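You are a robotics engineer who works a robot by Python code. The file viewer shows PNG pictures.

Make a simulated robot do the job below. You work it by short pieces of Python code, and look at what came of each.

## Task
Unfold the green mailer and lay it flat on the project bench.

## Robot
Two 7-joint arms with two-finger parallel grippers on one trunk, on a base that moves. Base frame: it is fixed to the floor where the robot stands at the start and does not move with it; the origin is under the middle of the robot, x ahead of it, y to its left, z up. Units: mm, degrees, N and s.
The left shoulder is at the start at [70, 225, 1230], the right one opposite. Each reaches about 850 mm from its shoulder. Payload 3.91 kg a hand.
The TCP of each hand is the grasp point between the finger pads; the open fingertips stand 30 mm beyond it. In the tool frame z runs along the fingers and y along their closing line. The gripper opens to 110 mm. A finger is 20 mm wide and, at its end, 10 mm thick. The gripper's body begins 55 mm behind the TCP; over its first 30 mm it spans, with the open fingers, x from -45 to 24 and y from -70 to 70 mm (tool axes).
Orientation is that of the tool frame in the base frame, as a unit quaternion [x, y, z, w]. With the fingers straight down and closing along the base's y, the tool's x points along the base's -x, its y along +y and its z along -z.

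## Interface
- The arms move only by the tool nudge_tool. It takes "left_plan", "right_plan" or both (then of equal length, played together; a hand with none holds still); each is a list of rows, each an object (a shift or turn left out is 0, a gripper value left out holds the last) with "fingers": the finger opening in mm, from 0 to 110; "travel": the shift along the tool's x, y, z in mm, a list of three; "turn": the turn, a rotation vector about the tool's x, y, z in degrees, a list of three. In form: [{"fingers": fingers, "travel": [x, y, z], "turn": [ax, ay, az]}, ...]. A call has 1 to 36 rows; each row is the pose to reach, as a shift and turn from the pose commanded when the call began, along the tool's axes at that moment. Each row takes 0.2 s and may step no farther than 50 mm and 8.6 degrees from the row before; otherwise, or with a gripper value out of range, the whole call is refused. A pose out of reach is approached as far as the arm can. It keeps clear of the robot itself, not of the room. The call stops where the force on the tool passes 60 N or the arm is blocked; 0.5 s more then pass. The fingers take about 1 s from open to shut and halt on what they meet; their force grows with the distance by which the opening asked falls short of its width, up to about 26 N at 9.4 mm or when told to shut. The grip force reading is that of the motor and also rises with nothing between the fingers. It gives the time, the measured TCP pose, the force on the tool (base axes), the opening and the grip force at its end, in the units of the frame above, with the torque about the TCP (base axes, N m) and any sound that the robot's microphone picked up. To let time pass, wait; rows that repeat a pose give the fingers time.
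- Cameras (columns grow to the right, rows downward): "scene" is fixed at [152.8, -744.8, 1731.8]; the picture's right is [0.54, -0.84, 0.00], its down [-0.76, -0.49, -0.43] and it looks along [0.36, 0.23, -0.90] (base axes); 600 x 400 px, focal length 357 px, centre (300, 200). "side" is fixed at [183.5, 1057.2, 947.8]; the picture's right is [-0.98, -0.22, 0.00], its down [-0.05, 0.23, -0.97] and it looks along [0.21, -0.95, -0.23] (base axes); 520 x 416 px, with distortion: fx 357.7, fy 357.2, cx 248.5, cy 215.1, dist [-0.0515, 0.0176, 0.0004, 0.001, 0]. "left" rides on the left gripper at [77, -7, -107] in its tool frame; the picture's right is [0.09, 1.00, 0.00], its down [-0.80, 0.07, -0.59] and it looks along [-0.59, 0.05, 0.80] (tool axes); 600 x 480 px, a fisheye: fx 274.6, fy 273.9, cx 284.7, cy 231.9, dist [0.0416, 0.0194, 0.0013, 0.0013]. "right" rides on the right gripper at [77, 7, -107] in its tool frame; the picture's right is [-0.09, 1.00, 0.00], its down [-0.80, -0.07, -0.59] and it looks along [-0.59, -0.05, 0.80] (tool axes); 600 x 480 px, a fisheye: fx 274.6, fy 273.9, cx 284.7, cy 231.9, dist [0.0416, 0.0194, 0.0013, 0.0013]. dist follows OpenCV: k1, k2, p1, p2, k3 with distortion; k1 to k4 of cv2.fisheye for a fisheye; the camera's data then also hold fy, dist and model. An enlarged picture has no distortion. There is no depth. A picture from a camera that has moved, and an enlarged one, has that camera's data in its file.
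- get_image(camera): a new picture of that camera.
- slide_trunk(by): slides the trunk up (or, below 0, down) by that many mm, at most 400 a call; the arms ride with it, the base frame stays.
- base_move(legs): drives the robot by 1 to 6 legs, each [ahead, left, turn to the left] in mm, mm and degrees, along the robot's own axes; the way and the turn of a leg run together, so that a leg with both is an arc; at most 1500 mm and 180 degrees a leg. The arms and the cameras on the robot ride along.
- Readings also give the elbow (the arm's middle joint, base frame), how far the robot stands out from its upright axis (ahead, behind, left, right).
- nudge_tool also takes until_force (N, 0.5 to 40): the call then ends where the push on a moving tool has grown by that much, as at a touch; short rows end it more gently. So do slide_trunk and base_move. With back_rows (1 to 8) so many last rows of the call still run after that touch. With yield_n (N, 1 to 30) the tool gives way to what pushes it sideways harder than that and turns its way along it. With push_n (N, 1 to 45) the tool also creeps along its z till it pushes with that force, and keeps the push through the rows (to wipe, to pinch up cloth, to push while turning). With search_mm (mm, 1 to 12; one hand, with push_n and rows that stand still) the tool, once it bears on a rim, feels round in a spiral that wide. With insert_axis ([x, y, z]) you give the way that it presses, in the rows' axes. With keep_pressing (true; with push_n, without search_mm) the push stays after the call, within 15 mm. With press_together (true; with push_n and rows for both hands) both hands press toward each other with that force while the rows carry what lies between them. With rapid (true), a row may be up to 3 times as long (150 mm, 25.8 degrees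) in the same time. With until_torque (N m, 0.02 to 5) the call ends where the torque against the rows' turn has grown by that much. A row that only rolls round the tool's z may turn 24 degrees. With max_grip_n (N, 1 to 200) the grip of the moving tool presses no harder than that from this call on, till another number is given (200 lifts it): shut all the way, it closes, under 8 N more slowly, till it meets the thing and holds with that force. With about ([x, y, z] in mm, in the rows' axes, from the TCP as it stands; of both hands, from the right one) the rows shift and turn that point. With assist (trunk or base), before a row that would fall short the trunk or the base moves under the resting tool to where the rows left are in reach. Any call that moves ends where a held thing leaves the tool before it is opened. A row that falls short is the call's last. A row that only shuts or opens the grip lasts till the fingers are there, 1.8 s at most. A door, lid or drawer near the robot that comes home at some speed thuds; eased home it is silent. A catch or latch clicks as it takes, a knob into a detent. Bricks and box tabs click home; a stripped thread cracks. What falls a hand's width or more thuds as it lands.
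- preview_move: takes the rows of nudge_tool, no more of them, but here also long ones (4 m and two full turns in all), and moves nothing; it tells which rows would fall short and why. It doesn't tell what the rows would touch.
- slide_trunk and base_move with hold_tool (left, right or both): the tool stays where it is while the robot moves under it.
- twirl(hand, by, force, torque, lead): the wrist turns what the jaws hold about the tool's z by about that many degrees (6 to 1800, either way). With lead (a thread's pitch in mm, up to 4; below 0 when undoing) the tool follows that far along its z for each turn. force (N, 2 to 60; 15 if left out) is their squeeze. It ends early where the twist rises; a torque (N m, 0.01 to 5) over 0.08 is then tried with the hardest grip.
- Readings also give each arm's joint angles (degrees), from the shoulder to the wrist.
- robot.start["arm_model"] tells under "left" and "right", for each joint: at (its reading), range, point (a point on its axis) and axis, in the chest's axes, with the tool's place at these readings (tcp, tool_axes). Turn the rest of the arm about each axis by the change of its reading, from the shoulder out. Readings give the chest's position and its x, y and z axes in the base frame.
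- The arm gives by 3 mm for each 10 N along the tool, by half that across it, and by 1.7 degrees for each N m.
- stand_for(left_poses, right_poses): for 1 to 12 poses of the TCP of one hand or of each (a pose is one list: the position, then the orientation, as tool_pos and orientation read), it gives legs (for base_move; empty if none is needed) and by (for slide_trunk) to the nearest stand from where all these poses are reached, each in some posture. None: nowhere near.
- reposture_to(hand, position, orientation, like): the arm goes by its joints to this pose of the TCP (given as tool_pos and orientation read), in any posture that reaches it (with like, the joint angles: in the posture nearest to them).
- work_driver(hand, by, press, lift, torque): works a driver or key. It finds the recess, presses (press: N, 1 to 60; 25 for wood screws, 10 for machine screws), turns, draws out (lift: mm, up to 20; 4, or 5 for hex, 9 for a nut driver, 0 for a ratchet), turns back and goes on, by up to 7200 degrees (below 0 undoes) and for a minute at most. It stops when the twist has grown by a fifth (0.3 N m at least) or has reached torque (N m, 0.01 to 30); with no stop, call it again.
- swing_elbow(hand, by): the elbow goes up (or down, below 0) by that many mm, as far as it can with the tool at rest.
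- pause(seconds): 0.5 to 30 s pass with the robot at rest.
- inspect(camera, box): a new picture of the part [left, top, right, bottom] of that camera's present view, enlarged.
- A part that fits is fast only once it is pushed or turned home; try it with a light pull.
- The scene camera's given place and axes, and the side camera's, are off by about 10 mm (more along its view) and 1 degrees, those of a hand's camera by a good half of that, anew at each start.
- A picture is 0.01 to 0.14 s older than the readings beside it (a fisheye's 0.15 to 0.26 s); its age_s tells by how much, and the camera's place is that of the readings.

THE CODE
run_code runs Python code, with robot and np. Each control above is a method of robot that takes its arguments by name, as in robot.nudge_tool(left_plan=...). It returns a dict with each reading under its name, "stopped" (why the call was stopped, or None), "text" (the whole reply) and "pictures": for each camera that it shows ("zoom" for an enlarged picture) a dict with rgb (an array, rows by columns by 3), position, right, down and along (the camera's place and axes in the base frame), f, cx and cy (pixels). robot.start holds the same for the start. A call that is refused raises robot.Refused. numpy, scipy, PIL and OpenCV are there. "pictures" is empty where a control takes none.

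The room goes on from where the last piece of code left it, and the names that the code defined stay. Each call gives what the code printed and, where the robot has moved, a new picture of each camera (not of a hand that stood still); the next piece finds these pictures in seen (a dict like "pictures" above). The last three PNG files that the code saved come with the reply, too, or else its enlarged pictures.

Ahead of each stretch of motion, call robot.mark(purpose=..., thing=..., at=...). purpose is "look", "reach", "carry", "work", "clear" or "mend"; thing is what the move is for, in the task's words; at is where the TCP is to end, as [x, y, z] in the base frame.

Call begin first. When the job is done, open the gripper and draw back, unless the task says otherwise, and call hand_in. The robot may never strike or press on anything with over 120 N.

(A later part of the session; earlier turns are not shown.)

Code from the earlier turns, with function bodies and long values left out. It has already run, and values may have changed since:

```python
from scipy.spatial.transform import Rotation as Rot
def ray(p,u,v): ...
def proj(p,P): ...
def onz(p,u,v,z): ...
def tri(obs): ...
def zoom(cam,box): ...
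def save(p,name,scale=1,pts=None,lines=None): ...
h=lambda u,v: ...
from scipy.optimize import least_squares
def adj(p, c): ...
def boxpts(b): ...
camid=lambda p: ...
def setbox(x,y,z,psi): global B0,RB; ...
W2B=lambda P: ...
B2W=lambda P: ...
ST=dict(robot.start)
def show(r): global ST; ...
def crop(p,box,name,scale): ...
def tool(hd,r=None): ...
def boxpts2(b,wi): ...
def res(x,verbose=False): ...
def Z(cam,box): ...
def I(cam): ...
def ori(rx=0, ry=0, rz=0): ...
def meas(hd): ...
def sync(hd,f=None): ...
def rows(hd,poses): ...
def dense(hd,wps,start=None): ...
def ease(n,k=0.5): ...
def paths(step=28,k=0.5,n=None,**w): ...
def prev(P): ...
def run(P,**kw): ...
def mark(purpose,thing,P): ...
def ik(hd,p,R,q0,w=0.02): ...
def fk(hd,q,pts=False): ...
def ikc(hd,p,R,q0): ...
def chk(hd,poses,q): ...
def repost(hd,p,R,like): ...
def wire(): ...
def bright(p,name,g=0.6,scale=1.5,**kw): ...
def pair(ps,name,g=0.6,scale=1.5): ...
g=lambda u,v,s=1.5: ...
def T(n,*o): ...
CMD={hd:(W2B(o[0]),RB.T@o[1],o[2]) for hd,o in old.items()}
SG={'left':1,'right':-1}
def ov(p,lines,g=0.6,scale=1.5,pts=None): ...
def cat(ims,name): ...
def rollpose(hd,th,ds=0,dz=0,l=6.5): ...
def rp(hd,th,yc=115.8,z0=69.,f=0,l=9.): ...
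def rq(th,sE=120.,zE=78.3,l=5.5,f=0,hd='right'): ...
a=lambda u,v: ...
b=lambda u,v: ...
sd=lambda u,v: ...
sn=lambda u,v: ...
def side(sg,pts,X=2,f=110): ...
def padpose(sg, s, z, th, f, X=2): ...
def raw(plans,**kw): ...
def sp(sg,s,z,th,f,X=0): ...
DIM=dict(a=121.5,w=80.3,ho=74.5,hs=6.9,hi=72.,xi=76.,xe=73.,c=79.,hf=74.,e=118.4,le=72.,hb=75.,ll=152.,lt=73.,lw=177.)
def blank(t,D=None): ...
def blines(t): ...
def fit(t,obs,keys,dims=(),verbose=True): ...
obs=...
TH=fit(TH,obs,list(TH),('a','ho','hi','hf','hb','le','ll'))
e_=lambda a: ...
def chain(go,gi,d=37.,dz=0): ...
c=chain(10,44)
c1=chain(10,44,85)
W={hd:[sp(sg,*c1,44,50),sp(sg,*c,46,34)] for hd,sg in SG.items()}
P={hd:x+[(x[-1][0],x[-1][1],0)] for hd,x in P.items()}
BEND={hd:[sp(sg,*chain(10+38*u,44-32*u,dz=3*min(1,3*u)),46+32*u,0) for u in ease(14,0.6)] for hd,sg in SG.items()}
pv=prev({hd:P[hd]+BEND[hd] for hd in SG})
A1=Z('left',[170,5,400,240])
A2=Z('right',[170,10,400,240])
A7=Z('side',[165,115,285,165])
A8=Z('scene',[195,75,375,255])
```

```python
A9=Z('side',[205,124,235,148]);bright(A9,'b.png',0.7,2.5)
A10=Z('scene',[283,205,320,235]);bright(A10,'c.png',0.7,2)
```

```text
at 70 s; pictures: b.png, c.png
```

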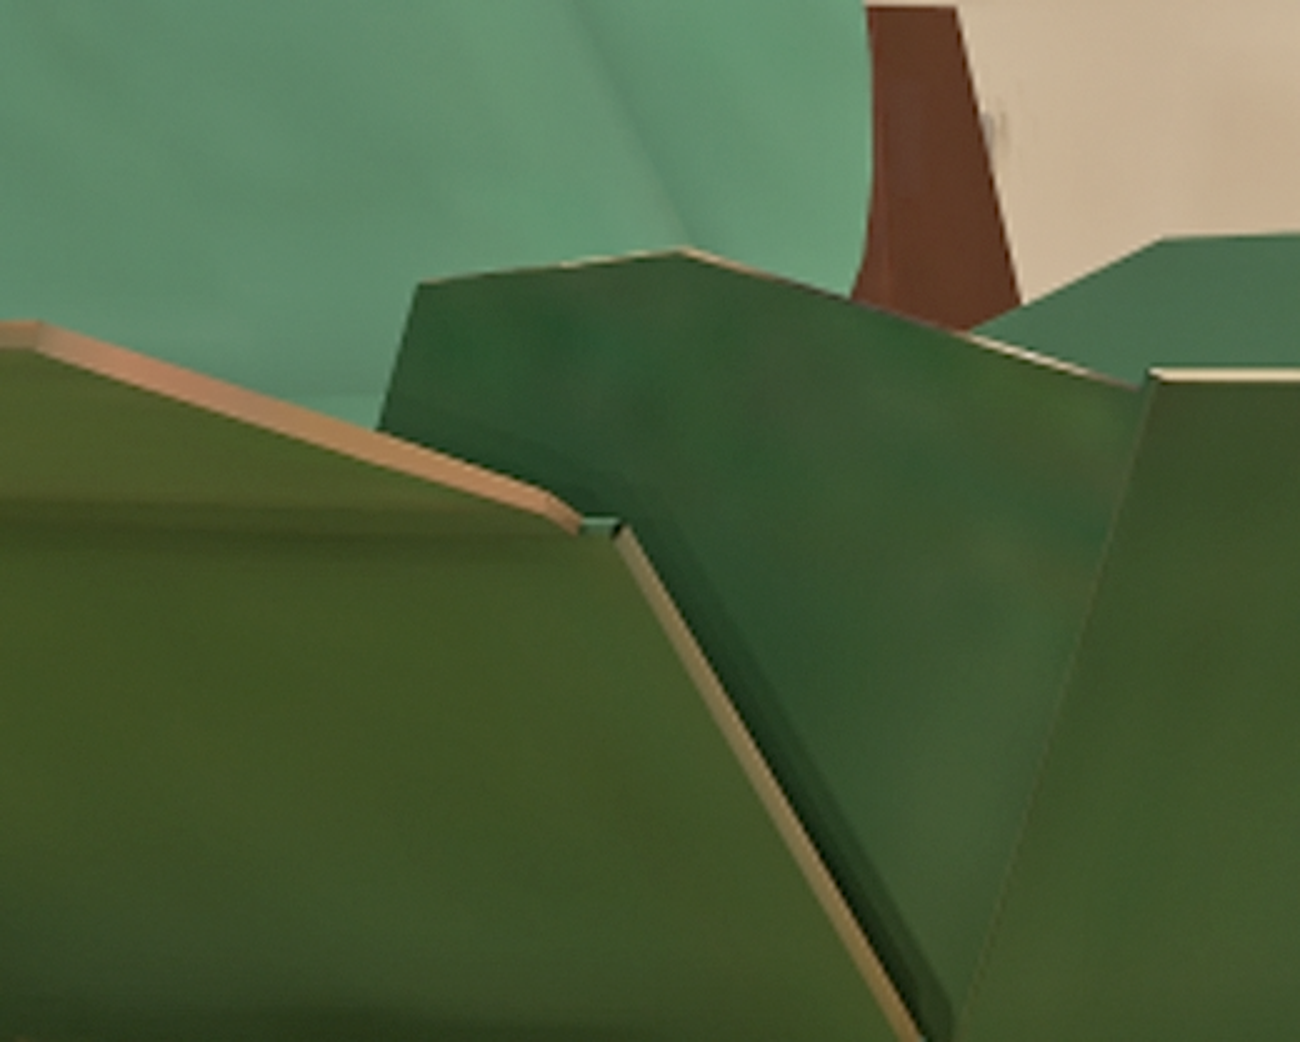

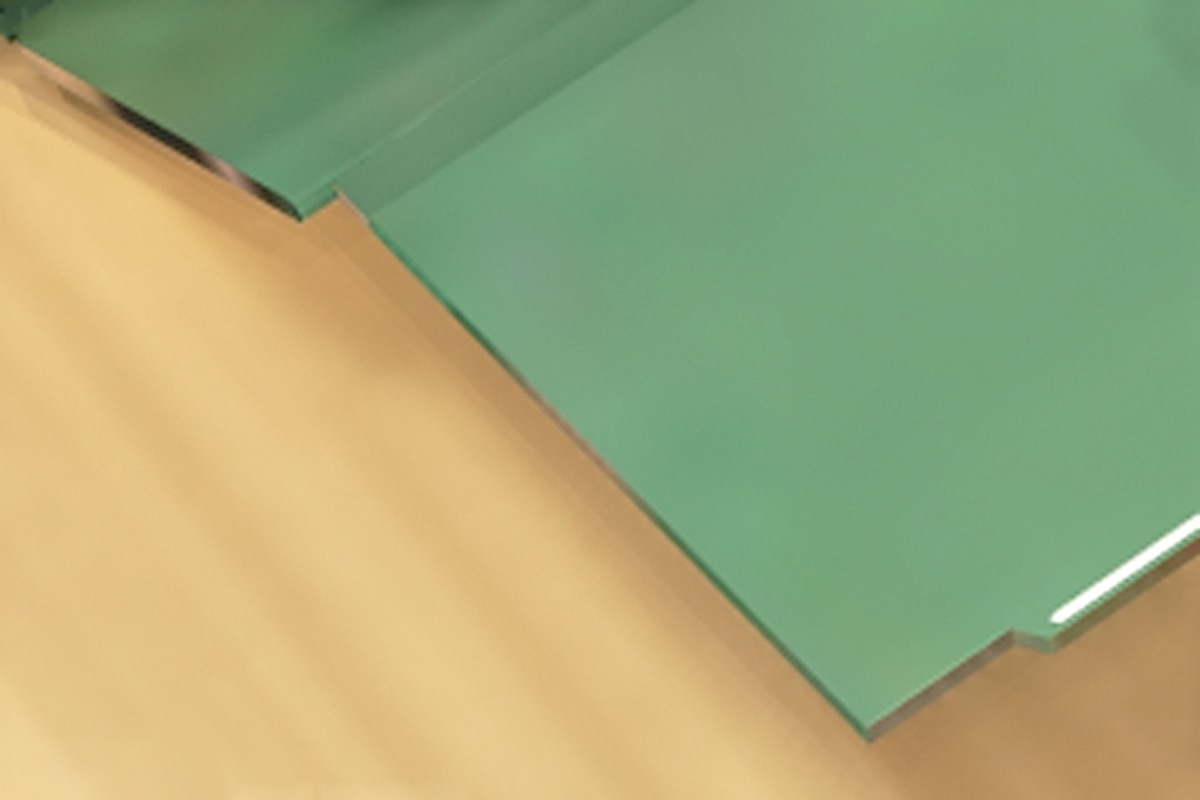

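```python
W={}
for hd,sg in SG.items():
    W[hd]=[sp(sg,*chain(41,18,dz=2),72,0),sp(sg,*chain(33,24,dz=1),66,14),sp(sg,*chain(27,26,d=48),63,44),sp(sg,*chain(26,26,d=88),58,55),sp(sg,278,105,46,55)]
P=paths(n=13,k=0.6,**W);pv=prev(P)
if 'every row' in pv['text']:
    mark('clear','side walls of the green mailer',P);r=run(P)
    A1=Z('left',[100,15,400,270]);A2=Z('right',[170,20,470,270]);pair([A1,A2],'a.png')
    A7=Z('side',[150,110,290,170]);bright(A7,'b.png',0.7,2.5)
```

```text
every row is in reach
t 72.6 stopped: None
left tcp [ -0.2 298.9 126.8] tip [ -0.3 277.5 105.9] F [0.2 0.4 0.6] M [-0.01, -0.06, 0.0] open 54.9 0.1 
    q [101.0, 58.2, -116.8, 72.8, -57.0, 54.0, 114.9] elb [-306.1  466.8  394.3]
right tcp [  -1.  -299.4  125.5] tip [  -0.8 -277.9  104.6] F [-0.4  0.5 -0.3] M [0.05, 0.03, 0.03] open 54.6 0.1 
    q [99.3, 59.7, -114.0, 75.5, -56.1, 51.4, 116.6] elb [-309.4 -479.6  389.9]
["left joints allow a turn about the tool's z of: [310.0, -70.0]", "right joints allow a turn about the tool's z of: [70.0, -310.0]"]
at 73 s; pictures: scene, right, left, side, a.png, b.png
```

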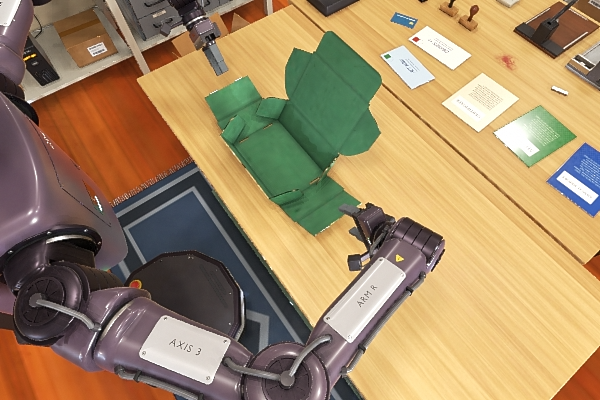

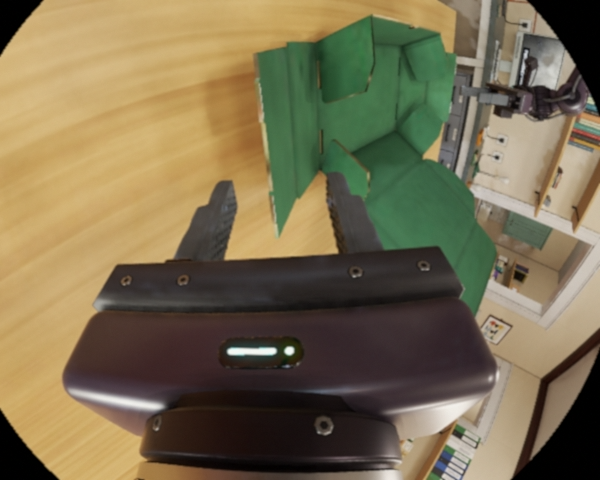

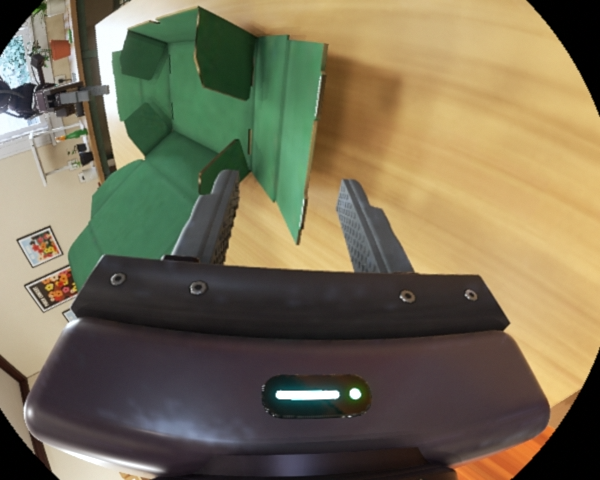

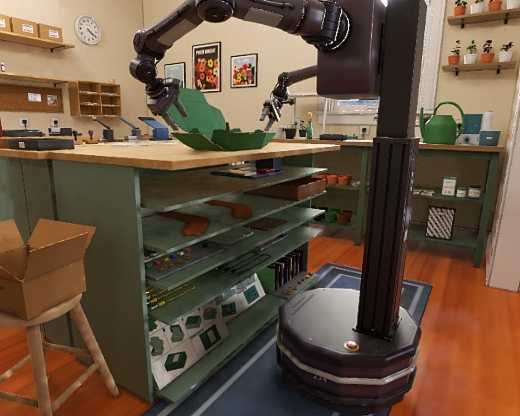

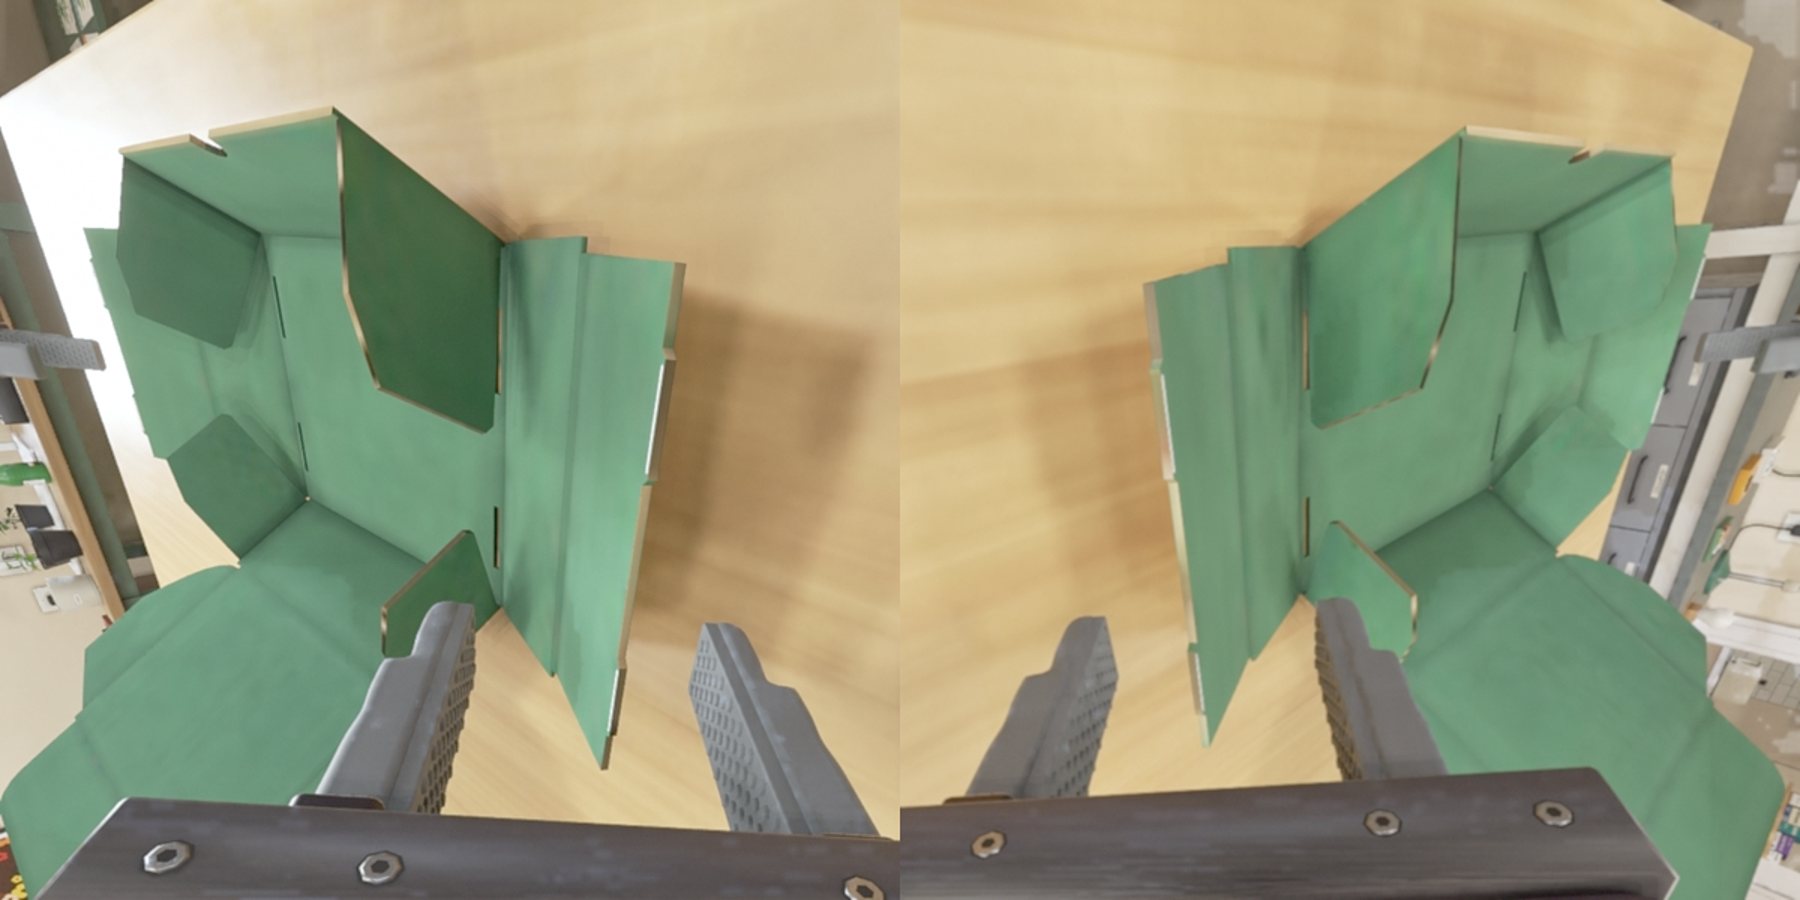

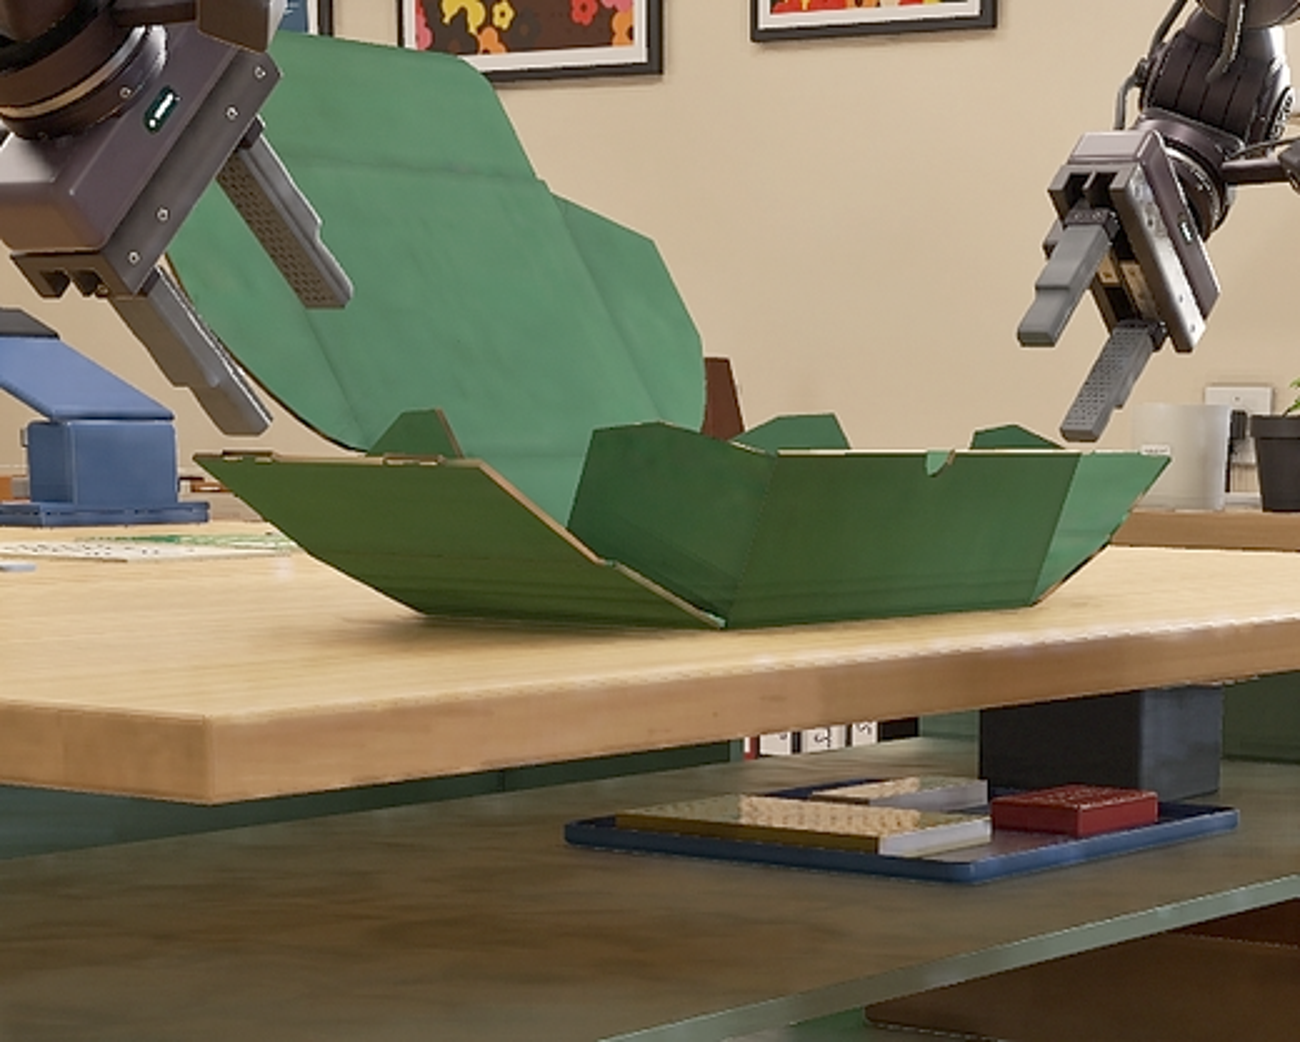

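```python
def fit(t,obs,keys,dims=(),verbose=True,prior={}):
    pics=[];[pics.append(o[0]) for _,o in obs if not any(o[0] is p for p in pics)]
    ix=lambda p:[i for i,q in enumerate(pics) if q is p][0]
    nk=len(keys)+len(dims)
    def un(x):
        tt=dict(t);tt.update(zip(keys,x));D=dict(DIM);D.update(zip(dims,x[len(keys):nk]));return tt,D
    x0=np.r_[[t.get(k,0) for k in keys]+[DIM[k] for k in dims],np.zeros(6*len(pics))].astype(float)
    w=np.r_[[1/prior.get(k,40) for k in keys]+[0.3]*len(dims),np.tile([1/2.5]*3+[1/0.25]*3,len(pics))]
    def f(x):
        P=blank(*un(x));r=[];Q=[adj(p,x[nk+6*i:nk+6*i+6]) for i,p in enumerate(pics)]
        for k,(p,u,v) in obs:
            X=B2W(P[k]);q=Q[ix(p)];r+=list((proj(q,X)[0]-[u,v])*np.linalg.norm(X-p['position'])/p['f'])
        return np.r_[r,w*(x-x0)]
    s=least_squares(f,x0,loss='soft_l1',f_scale=2);tt,D=un(s.x)
    if verbose:
        print({k:round(float(tt[k]),1) for k in keys},{k:round(float(D[k]),1) for k in dims})
        e=np.linalg.norm(s.fun[:2*len(obs)].reshape(-1,2),axis=1);print('rms',np.sqrt((e**2).mean()).round(1),[(k,round(float(x),1)) for (k,_),x in zip(obs,e) if x>4])
        print([ (W2B(adj(p,s.x[nk+6*i:nk+6*i+6])['position'])-W2B(p['position'])).round(1).tolist() for i,p in enumerate(pics)])
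    return tt
obs=[('S0Lf',a(505,243)),('H1Lf',a(586,237)),('H1sLf',a(585,252)),('ELf',a(681,263)),('ELb',a(605,768)),('H1Lb',a(553,676)),('S0Lb',a(500,608)),('TLf',a(334,110)),('TRf',a(120,152)),('e3Lf',a(377,386)),('e4Lf',a(347,291)),('S0Rf',a(262,234)),('S0Rb',a(307,499)),('TRb',a(238,560)),('ERf',a(84,228)),('ERb',a(155,458)),('l1R',a(76,718)),
('S0Rf',b(1301,246)),('H1Rf',b(1228,248)),('H1sRf',b(1228,264)),('ERf',b(1149,283)),('ERb',b(1207,745)),('H1Rb',b(1252,659)),('S0Rb',b(1303,595)),('TRf',b(1464,130)),('TLf',b(1673,156)),('e3Rf',b(1424,386)),('e4Rf',b(1451,300)),('S0Lf',b(1538,232)),('S0Lb',b(1490,489)),('TLb',b(1557,553)),('ELf',b(1710,225)),('ELb',b(1637,449)),
('ELb',sd(193,456)),('ELf',sd(478,461)),('H1Lf',sd(612,564)),('S0Lf',sd(723,624)),('TLf',sd(778,452)),('TRf',sd(1081,453)),('S0Rf',sd(1031,603)),('ERf',sd(1171,455)),('e3Lf',sd(593,430)),('e4Lf',sd(661,422)),('e3Lb',sd(439,409)),('w1R',sd(654,239)),('l1R',sd(544,180)),('S0Lb',sd(425,615))]
TH.update(oL=20,oR=20,h1L=3,h2L=5,h1R=3,h2R=5)
TH=fit(TH,obs,list(TH),('a','c','ho','hi','hf','hb','le','xe'),prior=dict(h1L=4,h1R=4,eRb=5,z=1))
```

```text
{'x': -5.9, 'y': 2.8, 'z': 0.5, 'rz': -0.3, 'oL': 21.1, 'h1L': 3.0, 'h2L': 5.3, 'oR': 20.7, 'h1R': 3.0, 'h2R': 6.2, 'F': 70.9, 'B': 59.1, 'lid': -1.5, 'eLf': 68.0, 'eRf': 68.6, 'eLb': 71.8, 'eRb': 67.5} {'a': 119.7, 'c': 80.1, 'ho': 77.0, 'hi': 71.3, 'hf': 74.4, 'hb': 74.5, 'le': 74.5, 'xe': 73.4}
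rms 1.9 [('e4Lf', 4.2), ('e4Rf', 4.6)]
[[-0.2, 3.0, -0.8], [-0.7, -1.5, -0.8], [0.8, -1.4, 2.8]]
at 73 s; pictures: none, as the robot has not moved
```

```python
BXo=-5.5
def fw(hh,Y,off=0,F=71.):
    return np.array([BXo-79.5-hh*np.cos(np.radians(F))+off*np.sin(np.radians(F)),Y,1.4+hh*np.sin(np.radians(F))+off*np.cos(np.radians(F))])
Rh={'right':ori(0,-19,90),'left':ori(0,-19,-90)}
def bw(an,rad=60,gap=0,pitch=15,Y=35):
    c=np.array([BXo+79.5,1.4])+rad*e_(an)+(1.4+gap)*e_(an+90)
    ed=10*e_(pitch);cand=[c-ed,c+ed];n=e_(an+90)
    t=c-ed if ed@n<0 else c-ed-2*(-ed@n)*n
    return np.array([t[0],Y,t[1]]),ori(0,-pitch,0),0
W={'right':[(np.array([-45,-225,148.]),ori(28,-6,28),48),(np.array([-105,-80,140.]),ori(6,-16,76),42),(fw(98,-10),Rh['right'],40),(fw(32,-10),Rh['right'],32)],
   'left':[(np.array([8,215,148.]),ori(-26,-5,0),35),(np.array([45,85,135.]),ori(-4,-13,0),8),(np.array([72,38,92.]),ori(0,-15,0),0),bw(59,gap=8)]}
P=paths(n=20,**W)
PUSH={'left':[bw(59-57*u,60+4*u,pitch=15+5*u) for u in ease(12,0.5)]}
print([x[0] for x in PUSH['left']])
pv=prev({'right':P['right']+[P['right'][-1]]*12,'left':P['left']+PUSH['left']})
for hd in SG:
    q=np.array(ST[hd+'_joint angles'])
    for p,R,f in (P[hd]+PUSH.get(hd,[]))[3::4]:
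        q,e,m=ikc(hd,p,R,q);print(hd,p,q,round(e,1),round(m))
```

```text
[array([96.4, 35. , 49.7]), array([99.2, 35. , 48.1]), array([102.9,  35. ,  45.6]), array([107.4,  35. ,  42. ]), array([112.4,  35. ,  37.1]), array([117.2,  35. ,  31.1]), array([121.3,  35. ,  24.5]), array([124.1,  35. ,  18.5]), array([125.7,  35. ,  14.9]), array([126.9,  35. ,  11.9]), array([127.7,  35. ,   9.7]), array([128.3,  35. ,   7.8])]
every row is in reach
left [  1.6 257.7 129.5] [ 100.8   59.6 -107.    79.9  -63.7   41.2  118.4] 0.0 20
left [  9.8 204.9 147.9] [ 107.1   53.4 -106.8   90.5  -65.6   24.8  133.3] 0.0 18
left [ 39.2  99.8 138. ] [ 109.4   28.8 -109.5   87.6  -67.7   10.   150.8] 0.0 16
left [70.2 38.9 95.5] [ 101.9   11.9 -108.5   71.9  -69.9    2.6  151.1] 0.0 14
left [87.2 35.  55.1] [  93.6    9.2 -103.9   62.7  -70.1   -3.4  144.4] 0.0 14
left [107.4  35.   42. ] [ 88.9   7.3 -98.9  55.2 -70.1  -8.3 137.8] 0.0 14
left [124.1  35.   18.5] [ 78.8   6.4 -83.   48.1 -70.3 -23.9 125.5] 0.0 14
left [128.3  35.    7.8] [ 58.6   3.  -41.2  48.9 -66.  -61.2  96.7] 0.1 18
right [ -20.5 -258.   130.8] [ 101.9   63.5 -106.1   87.6  -64.1   37.9  109.6] 0.0 20
right [ -54.5 -209.1  147.9] [ 108.8   64.1 -105.3  108.2  -66.2   19.8  105. ] 0.0 18
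right [ -93.  -121.8  143.6] [ 118.1   45.4 -111.9  122.1  -65.6    5.5  103.2] 0.0 18
right [-116.3  -14.3  105. ] [ 119.9   11.1 -116.2  117.3  -63.3   -1.5  106.2] 0.0 21
right [-95.4 -10.   31.7] [ 105.2    9.1 -117.9  108.   -64.3  -12.9   97. ] 0.0 20
at 73 s; pictures: scene, side
```

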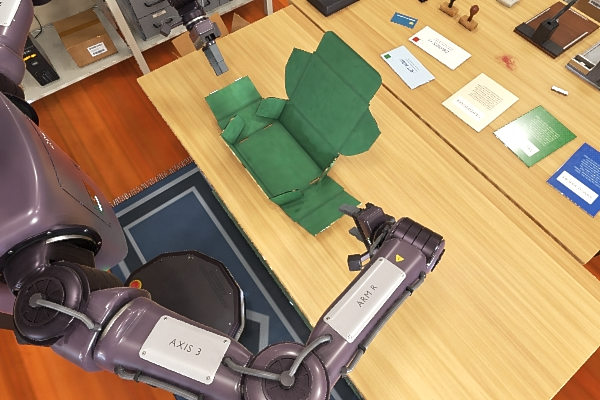

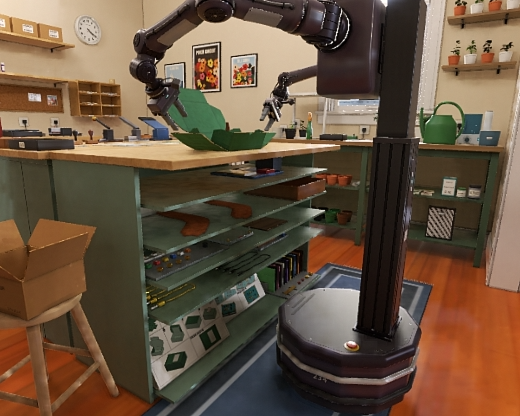

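```python
robot.mark(purpose='reach',thing='front wall and back wall of the green mailer',at=B2W(P['right'][-1][0]-30*P['right'][-1][1][:,2]).round().tolist())
r=run(P)
A1=Z('left',[150,40,450,270]);A2=Z('right',[150,20,420,270])
TH.update(x=-5.5,y=0)
cat([ov(A1,blines(TH)),ov(A2,blines(TH))],'a.png')
```

```text
Traceback (most recent call last):
  File "code50", line 3, in <module>
    r=run(P)
  File "code11", line 41, in run
    r=robot.nudge_tool(**{hd+'_plan':rows(hd,x) for hd,x in P.items()},**kw);show(r);LOG.append({k:v for k,v in r.items() if k!='pictures'})
Refused: row 9 steps farther than a row can; nothing moved
at 73 s; pictures: scene, side
```

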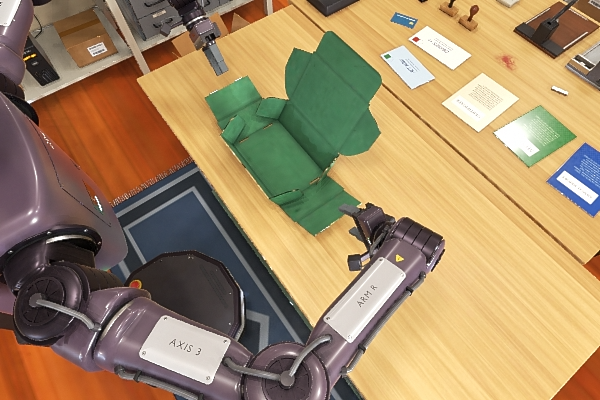

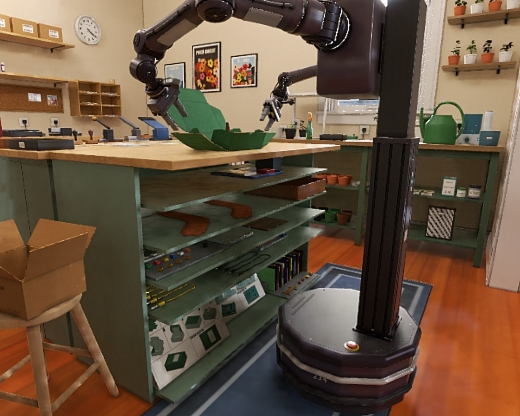

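```python
def okstep(P):
    for hd,x in P.items():
        L=[CMD[hd]]+x
        for (p,R,_),(p2,R2,_) in zip(L,L[1:]):
            if np.linalg.norm(p-30*R[:,2]-p2+30*R2[:,2])>48 or np.degrees(Rot.from_matrix(R.T@R2).magnitude())>8.2: return False
    return True
def plan(n,k=0.5,**W):
    while True:
        P=paths(n=n,k=k,**W)
        if okstep(P) or n>=36: return P
        n+=1
P=plan(20,0.4,**W);print(len(P['left']))
r=run(P)
A1=Z('left',[150,40,450,270]);A2=Z('right',[150,20,420,270])
TH.update(x=-5.5,y=0)
cat([ov(A1,blines(TH)),ov(A2,blines(TH))],'a.png')
```

```text
21
t 78.7 stopped: None
left tcp [79.3 34.5 85. ] tip [87.  34.6 56. ] F [ 0.4 -0.9 -0.1] M [-0.01, -0.07, 0.0] open 0.1 8.1 
    q [100.4, 6.4, -117.2, 65.6, -62.8, 6.6, 151.8] elb [-179.7  237.3  419. ]
right tcp [-102.8   -9.4   58.5] tip [-93.   -9.6  30.2] F [-0.3 -0.2 -0.2] M [0.01, -0.01, 0.0] open 32.2 0.0 
    q [108.0, 6.8, -120.9, 108.3, -61.0, -10.8, 99.0] elb [-187.2 -248.4  457. ]
["left joints allow a turn about the tool's z of: [340.0, -30.0]", "right joints allow a turn about the tool's z of: [80.0, -180.0]"]
at 79 s; pictures: scene, right, left, side, a.png
```

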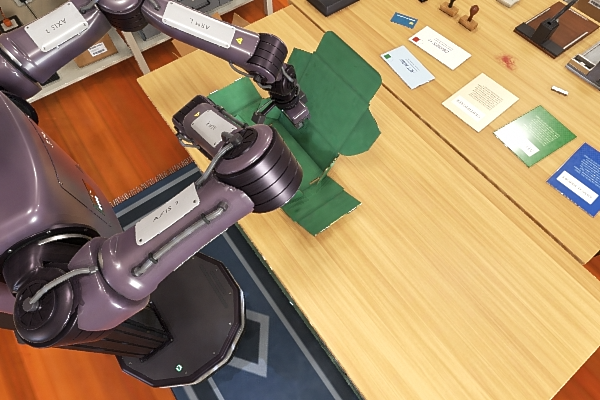

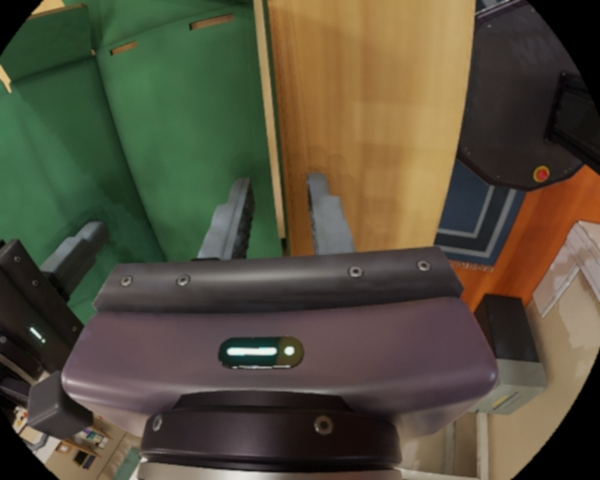

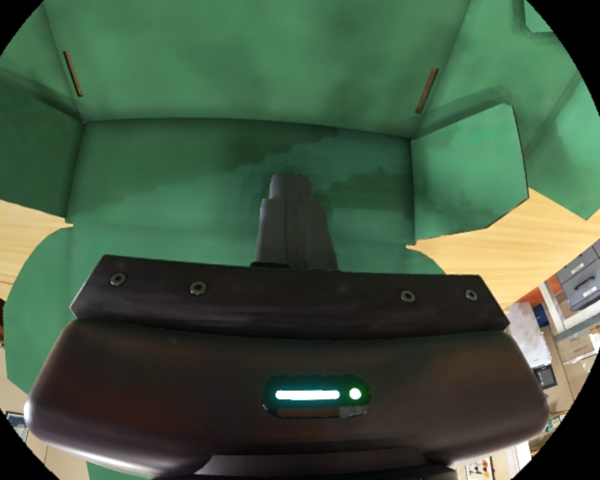

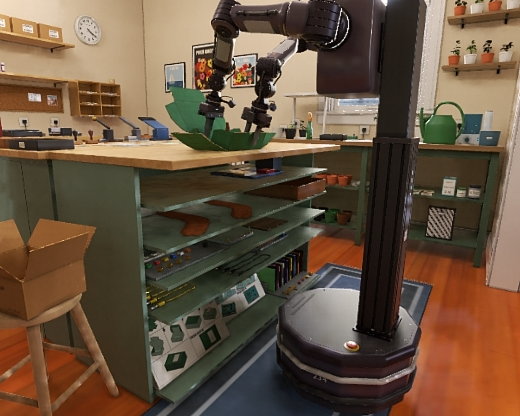

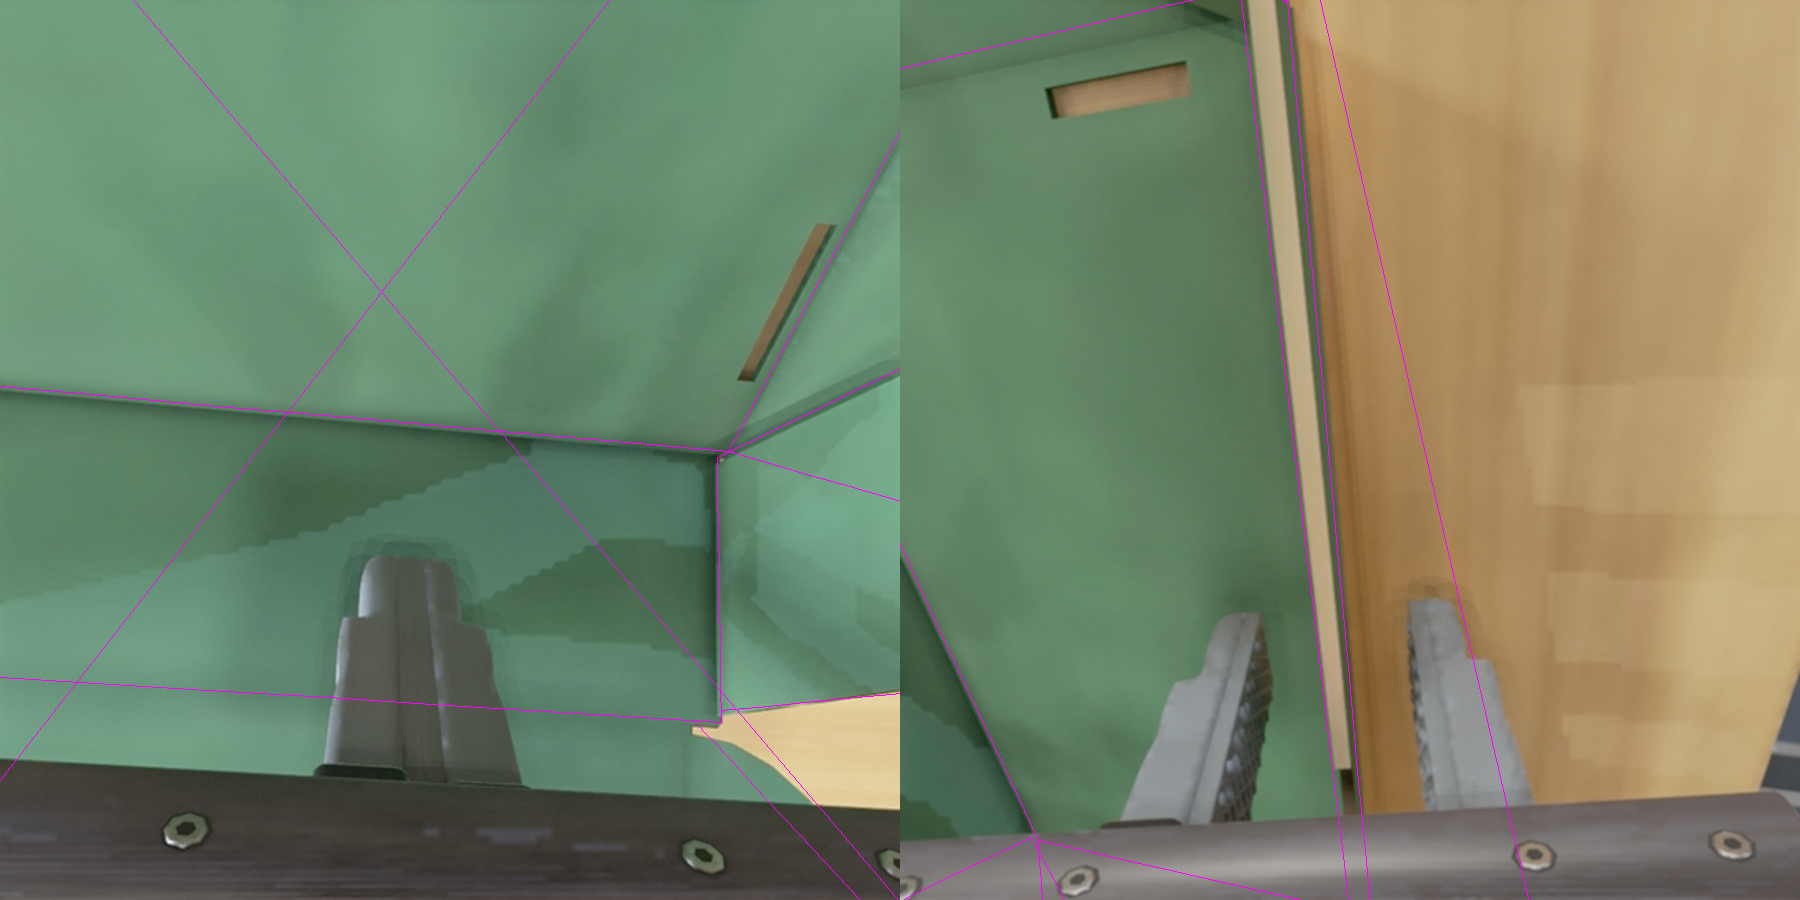

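```python
pr,Rr_,_=CMD['right']
P={'right':[(pr,Rr_,0)]}
mark('work','front wall of the green mailer',P);r=run(P,max_grip_n=200)
mark('work','back wall and lid of the green mailer',PUSH);r=run(PUSH)
A7=Z('side',[110,110,290,170]);bright(A7,'b.png',0.7,2.5)
```

```text
t 79.7 stopped: None
left tcp [79.2 34.4 85. ] tip [86.9 34.5 56.1] F [-0.3 -0.1 -0.4] M [0.0, -0.01, -0.01] open 0.1 8.5 
    q [100.4, 6.4, -117.2, 65.6, -62.8, 6.6, 151.8] elb [-179.7  237.3  419. ]
right tcp [-102.4   -9.6   58.8] tip [-92.2  -9.6  30.6] F [-0.7 -0.2  0. ] M [0.05, -0.08, -0.05] open 2.4 26.2 
    q [108.0, 7.2, -120.9, 108.7, -60.7, -11.4, 99.1] elb [-187.7 -249.7  454.4]
["right joints allow a turn about the tool's z of: [80.0, -180.0]"]
t 82.3 stopped: None
left tcp [116.7  35.   37.1] tip [126.7  35.    8.9] F [-2.  -0.4  5.2] M [-0.01, 0.06, 0.02] open 0.1 8.1 
    q [93.4, 2.4, -120.0, 54.4, -55.6, 3.2, 147.3] elb [-177.4  216.2  381.6]
right tcp [-102.7   -9.6   58.8] tip [-92.5  -9.5  30.6] F [ 1.3 -0.4  0.5] M [0.13, -0.09, 0.01] open 2.8 25.8 
    q [107.9, 7.2, -121.0, 108.7, -60.6, -11.5, 99.1] elb [-186.1 -247.9  451.5]
["left joints allow a turn about the tool's z of: [340.0, -170.0]"]
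at 82 s; pictures: scene, right, left, side, b.png
```

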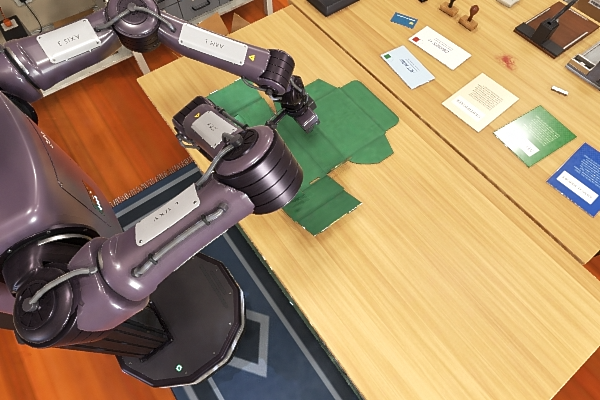

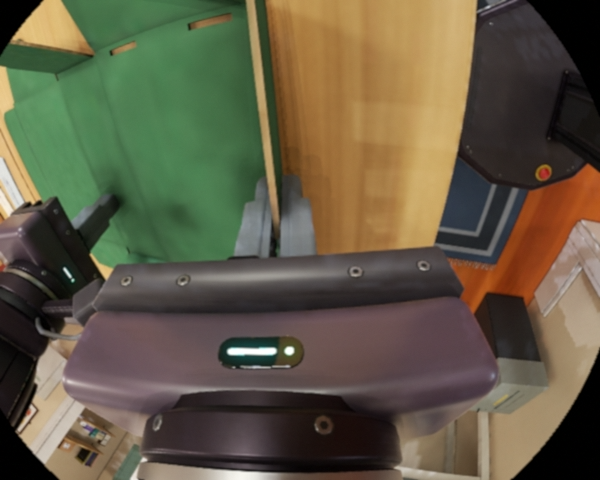

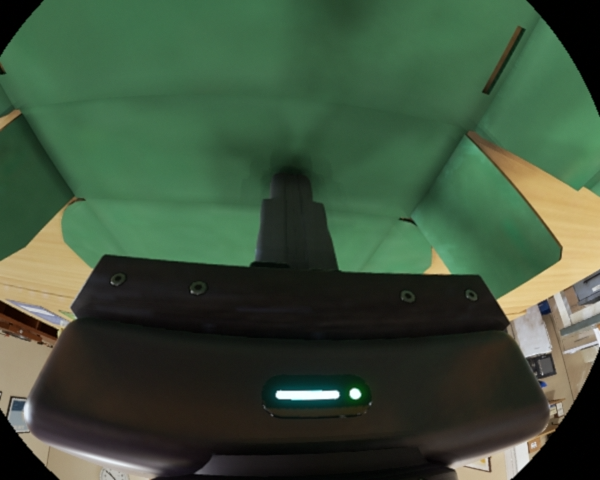

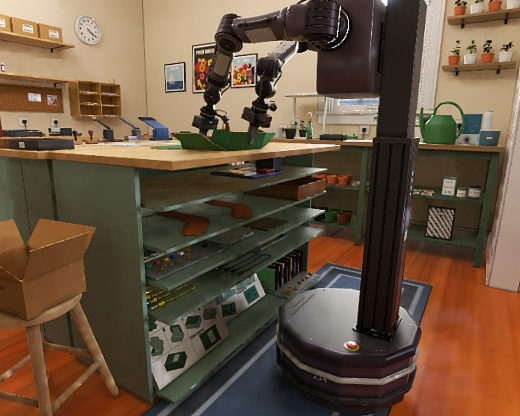

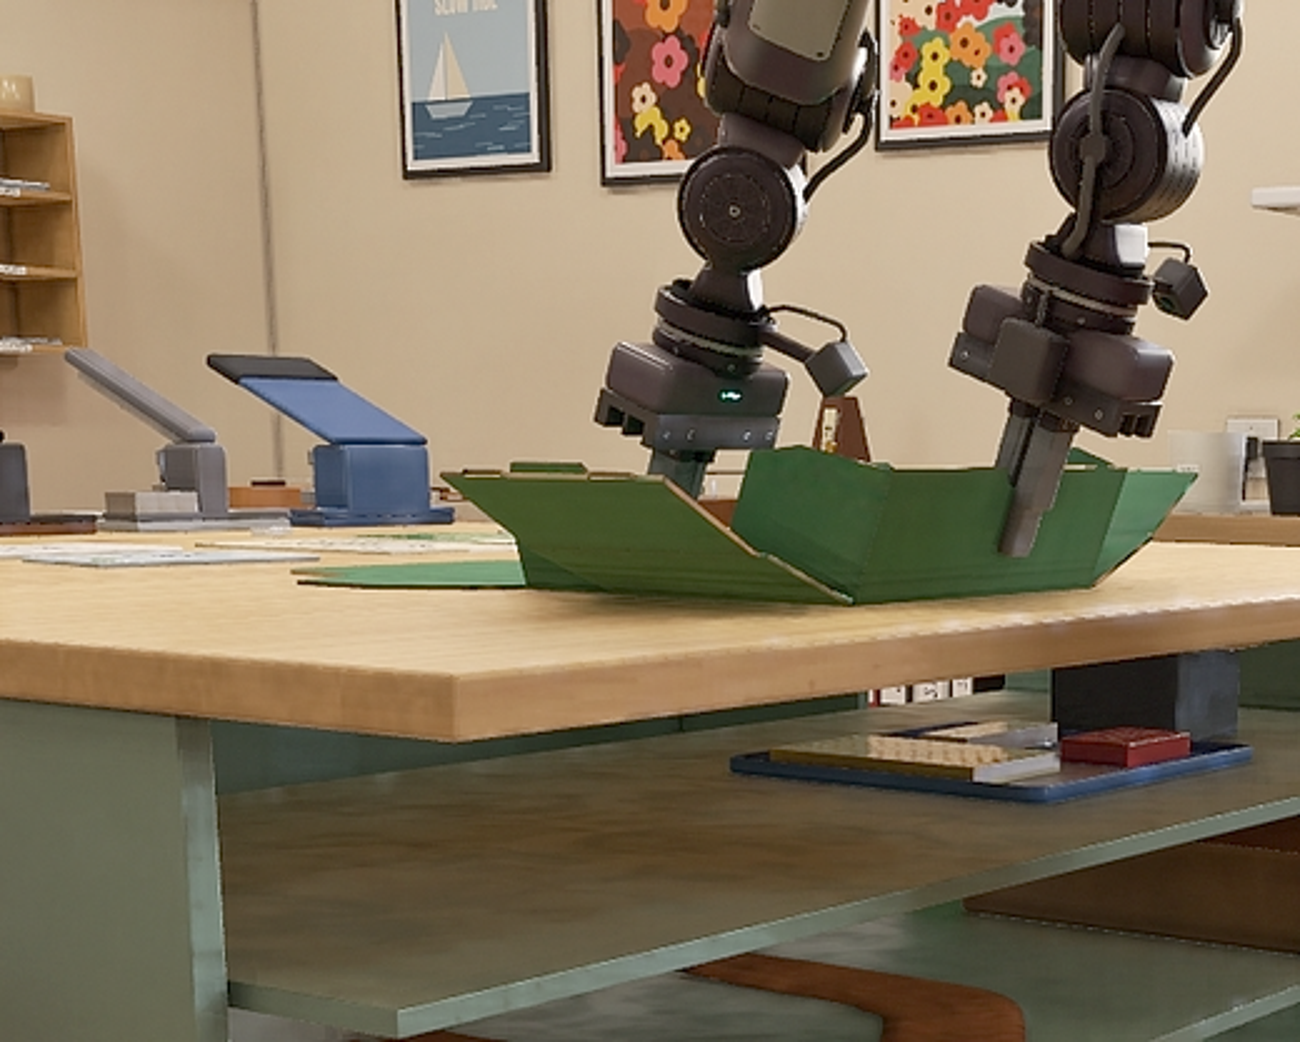

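```python
def rolled(pose,rho,ypiv,dz=0):
    p,R,f=pose;Rx=Rot.from_euler('x',rho,degrees=True).as_matrix();o=np.array([0,ypiv,0.])
    return (Rx@(p-o)+o+[0,0,dz],Rx@R,f)
HOLD=CMD['right']
W={'left':[(np.array([108,38,58.]),ori(0,-15,-14),8),(np.array([72,62,112.]),ori(0,-6,-60),55),(np.array([55,102,106.]),ori(0,0,-90),110)]}
P=plan(14,0.4,**W);n=len(P['left'])
P['right']=[rolled(HOLD,10*u,-121.5,0.5*u) for u in np.r_[0,0,0,ease(n-3,0.8)]]
def poke1(sg,zo=2):
    return [(np.array([55,s*sg,z+zo]),ori(0,0,-90*sg),110) for s,z in((113.5,100.3),(137,91.3),(156,74.2),(166.5,49.8),(170,34.))]
save_=dict(CMD);CMD['left']=P['left'][-1];P2=plan(11,0.5,left=poke1(1));CMD.update(save_)
pv=prev({'left':P['left']+P2['left'],'right':P['right']+[P['right'][-1]]*len(P2['left'])})
if 'every row' in pv['text']:
    mark('reach','left side wall and back ear of the green mailer',P);r=run(P)
    A7=Z('side',[110,100,290,170]);bright(A7,'b.png',0.7,2.5)
```

```text
every row is in reach
t 86.1 stopped: None
left tcp [ 53.8 101.1 136. ] tip [ 53.8 101.1 106. ] F [ 0.1 -0.3 -0.4] M [-0.03, -0.03, 0.0] open 110.1 0.0 
    q [112.6, 9.2, -129.5, 67.2, -64.7, 33.8, 57.5] elb [-195.4  252.8  477.4]
right tcp [-105.8  -20.8   78. ] tip [-95.9 -16.   50.1] F [-1.2  0.2  0.5] M [-0.13, -0.01, -0.02] open 2.8 25.7 
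    q [109.3, 19.6, -119.9, 116.3, -53.4, -13.6, 94.8] elb [-200.5 -313.8  457.3]
["left joints allow a turn about the tool's z of: [240.0, -120.0]", "right joints allow a turn about the tool's z of: [90.0, -280.0]"]
at 86 s; pictures: scene, right, left, side, b.png
```

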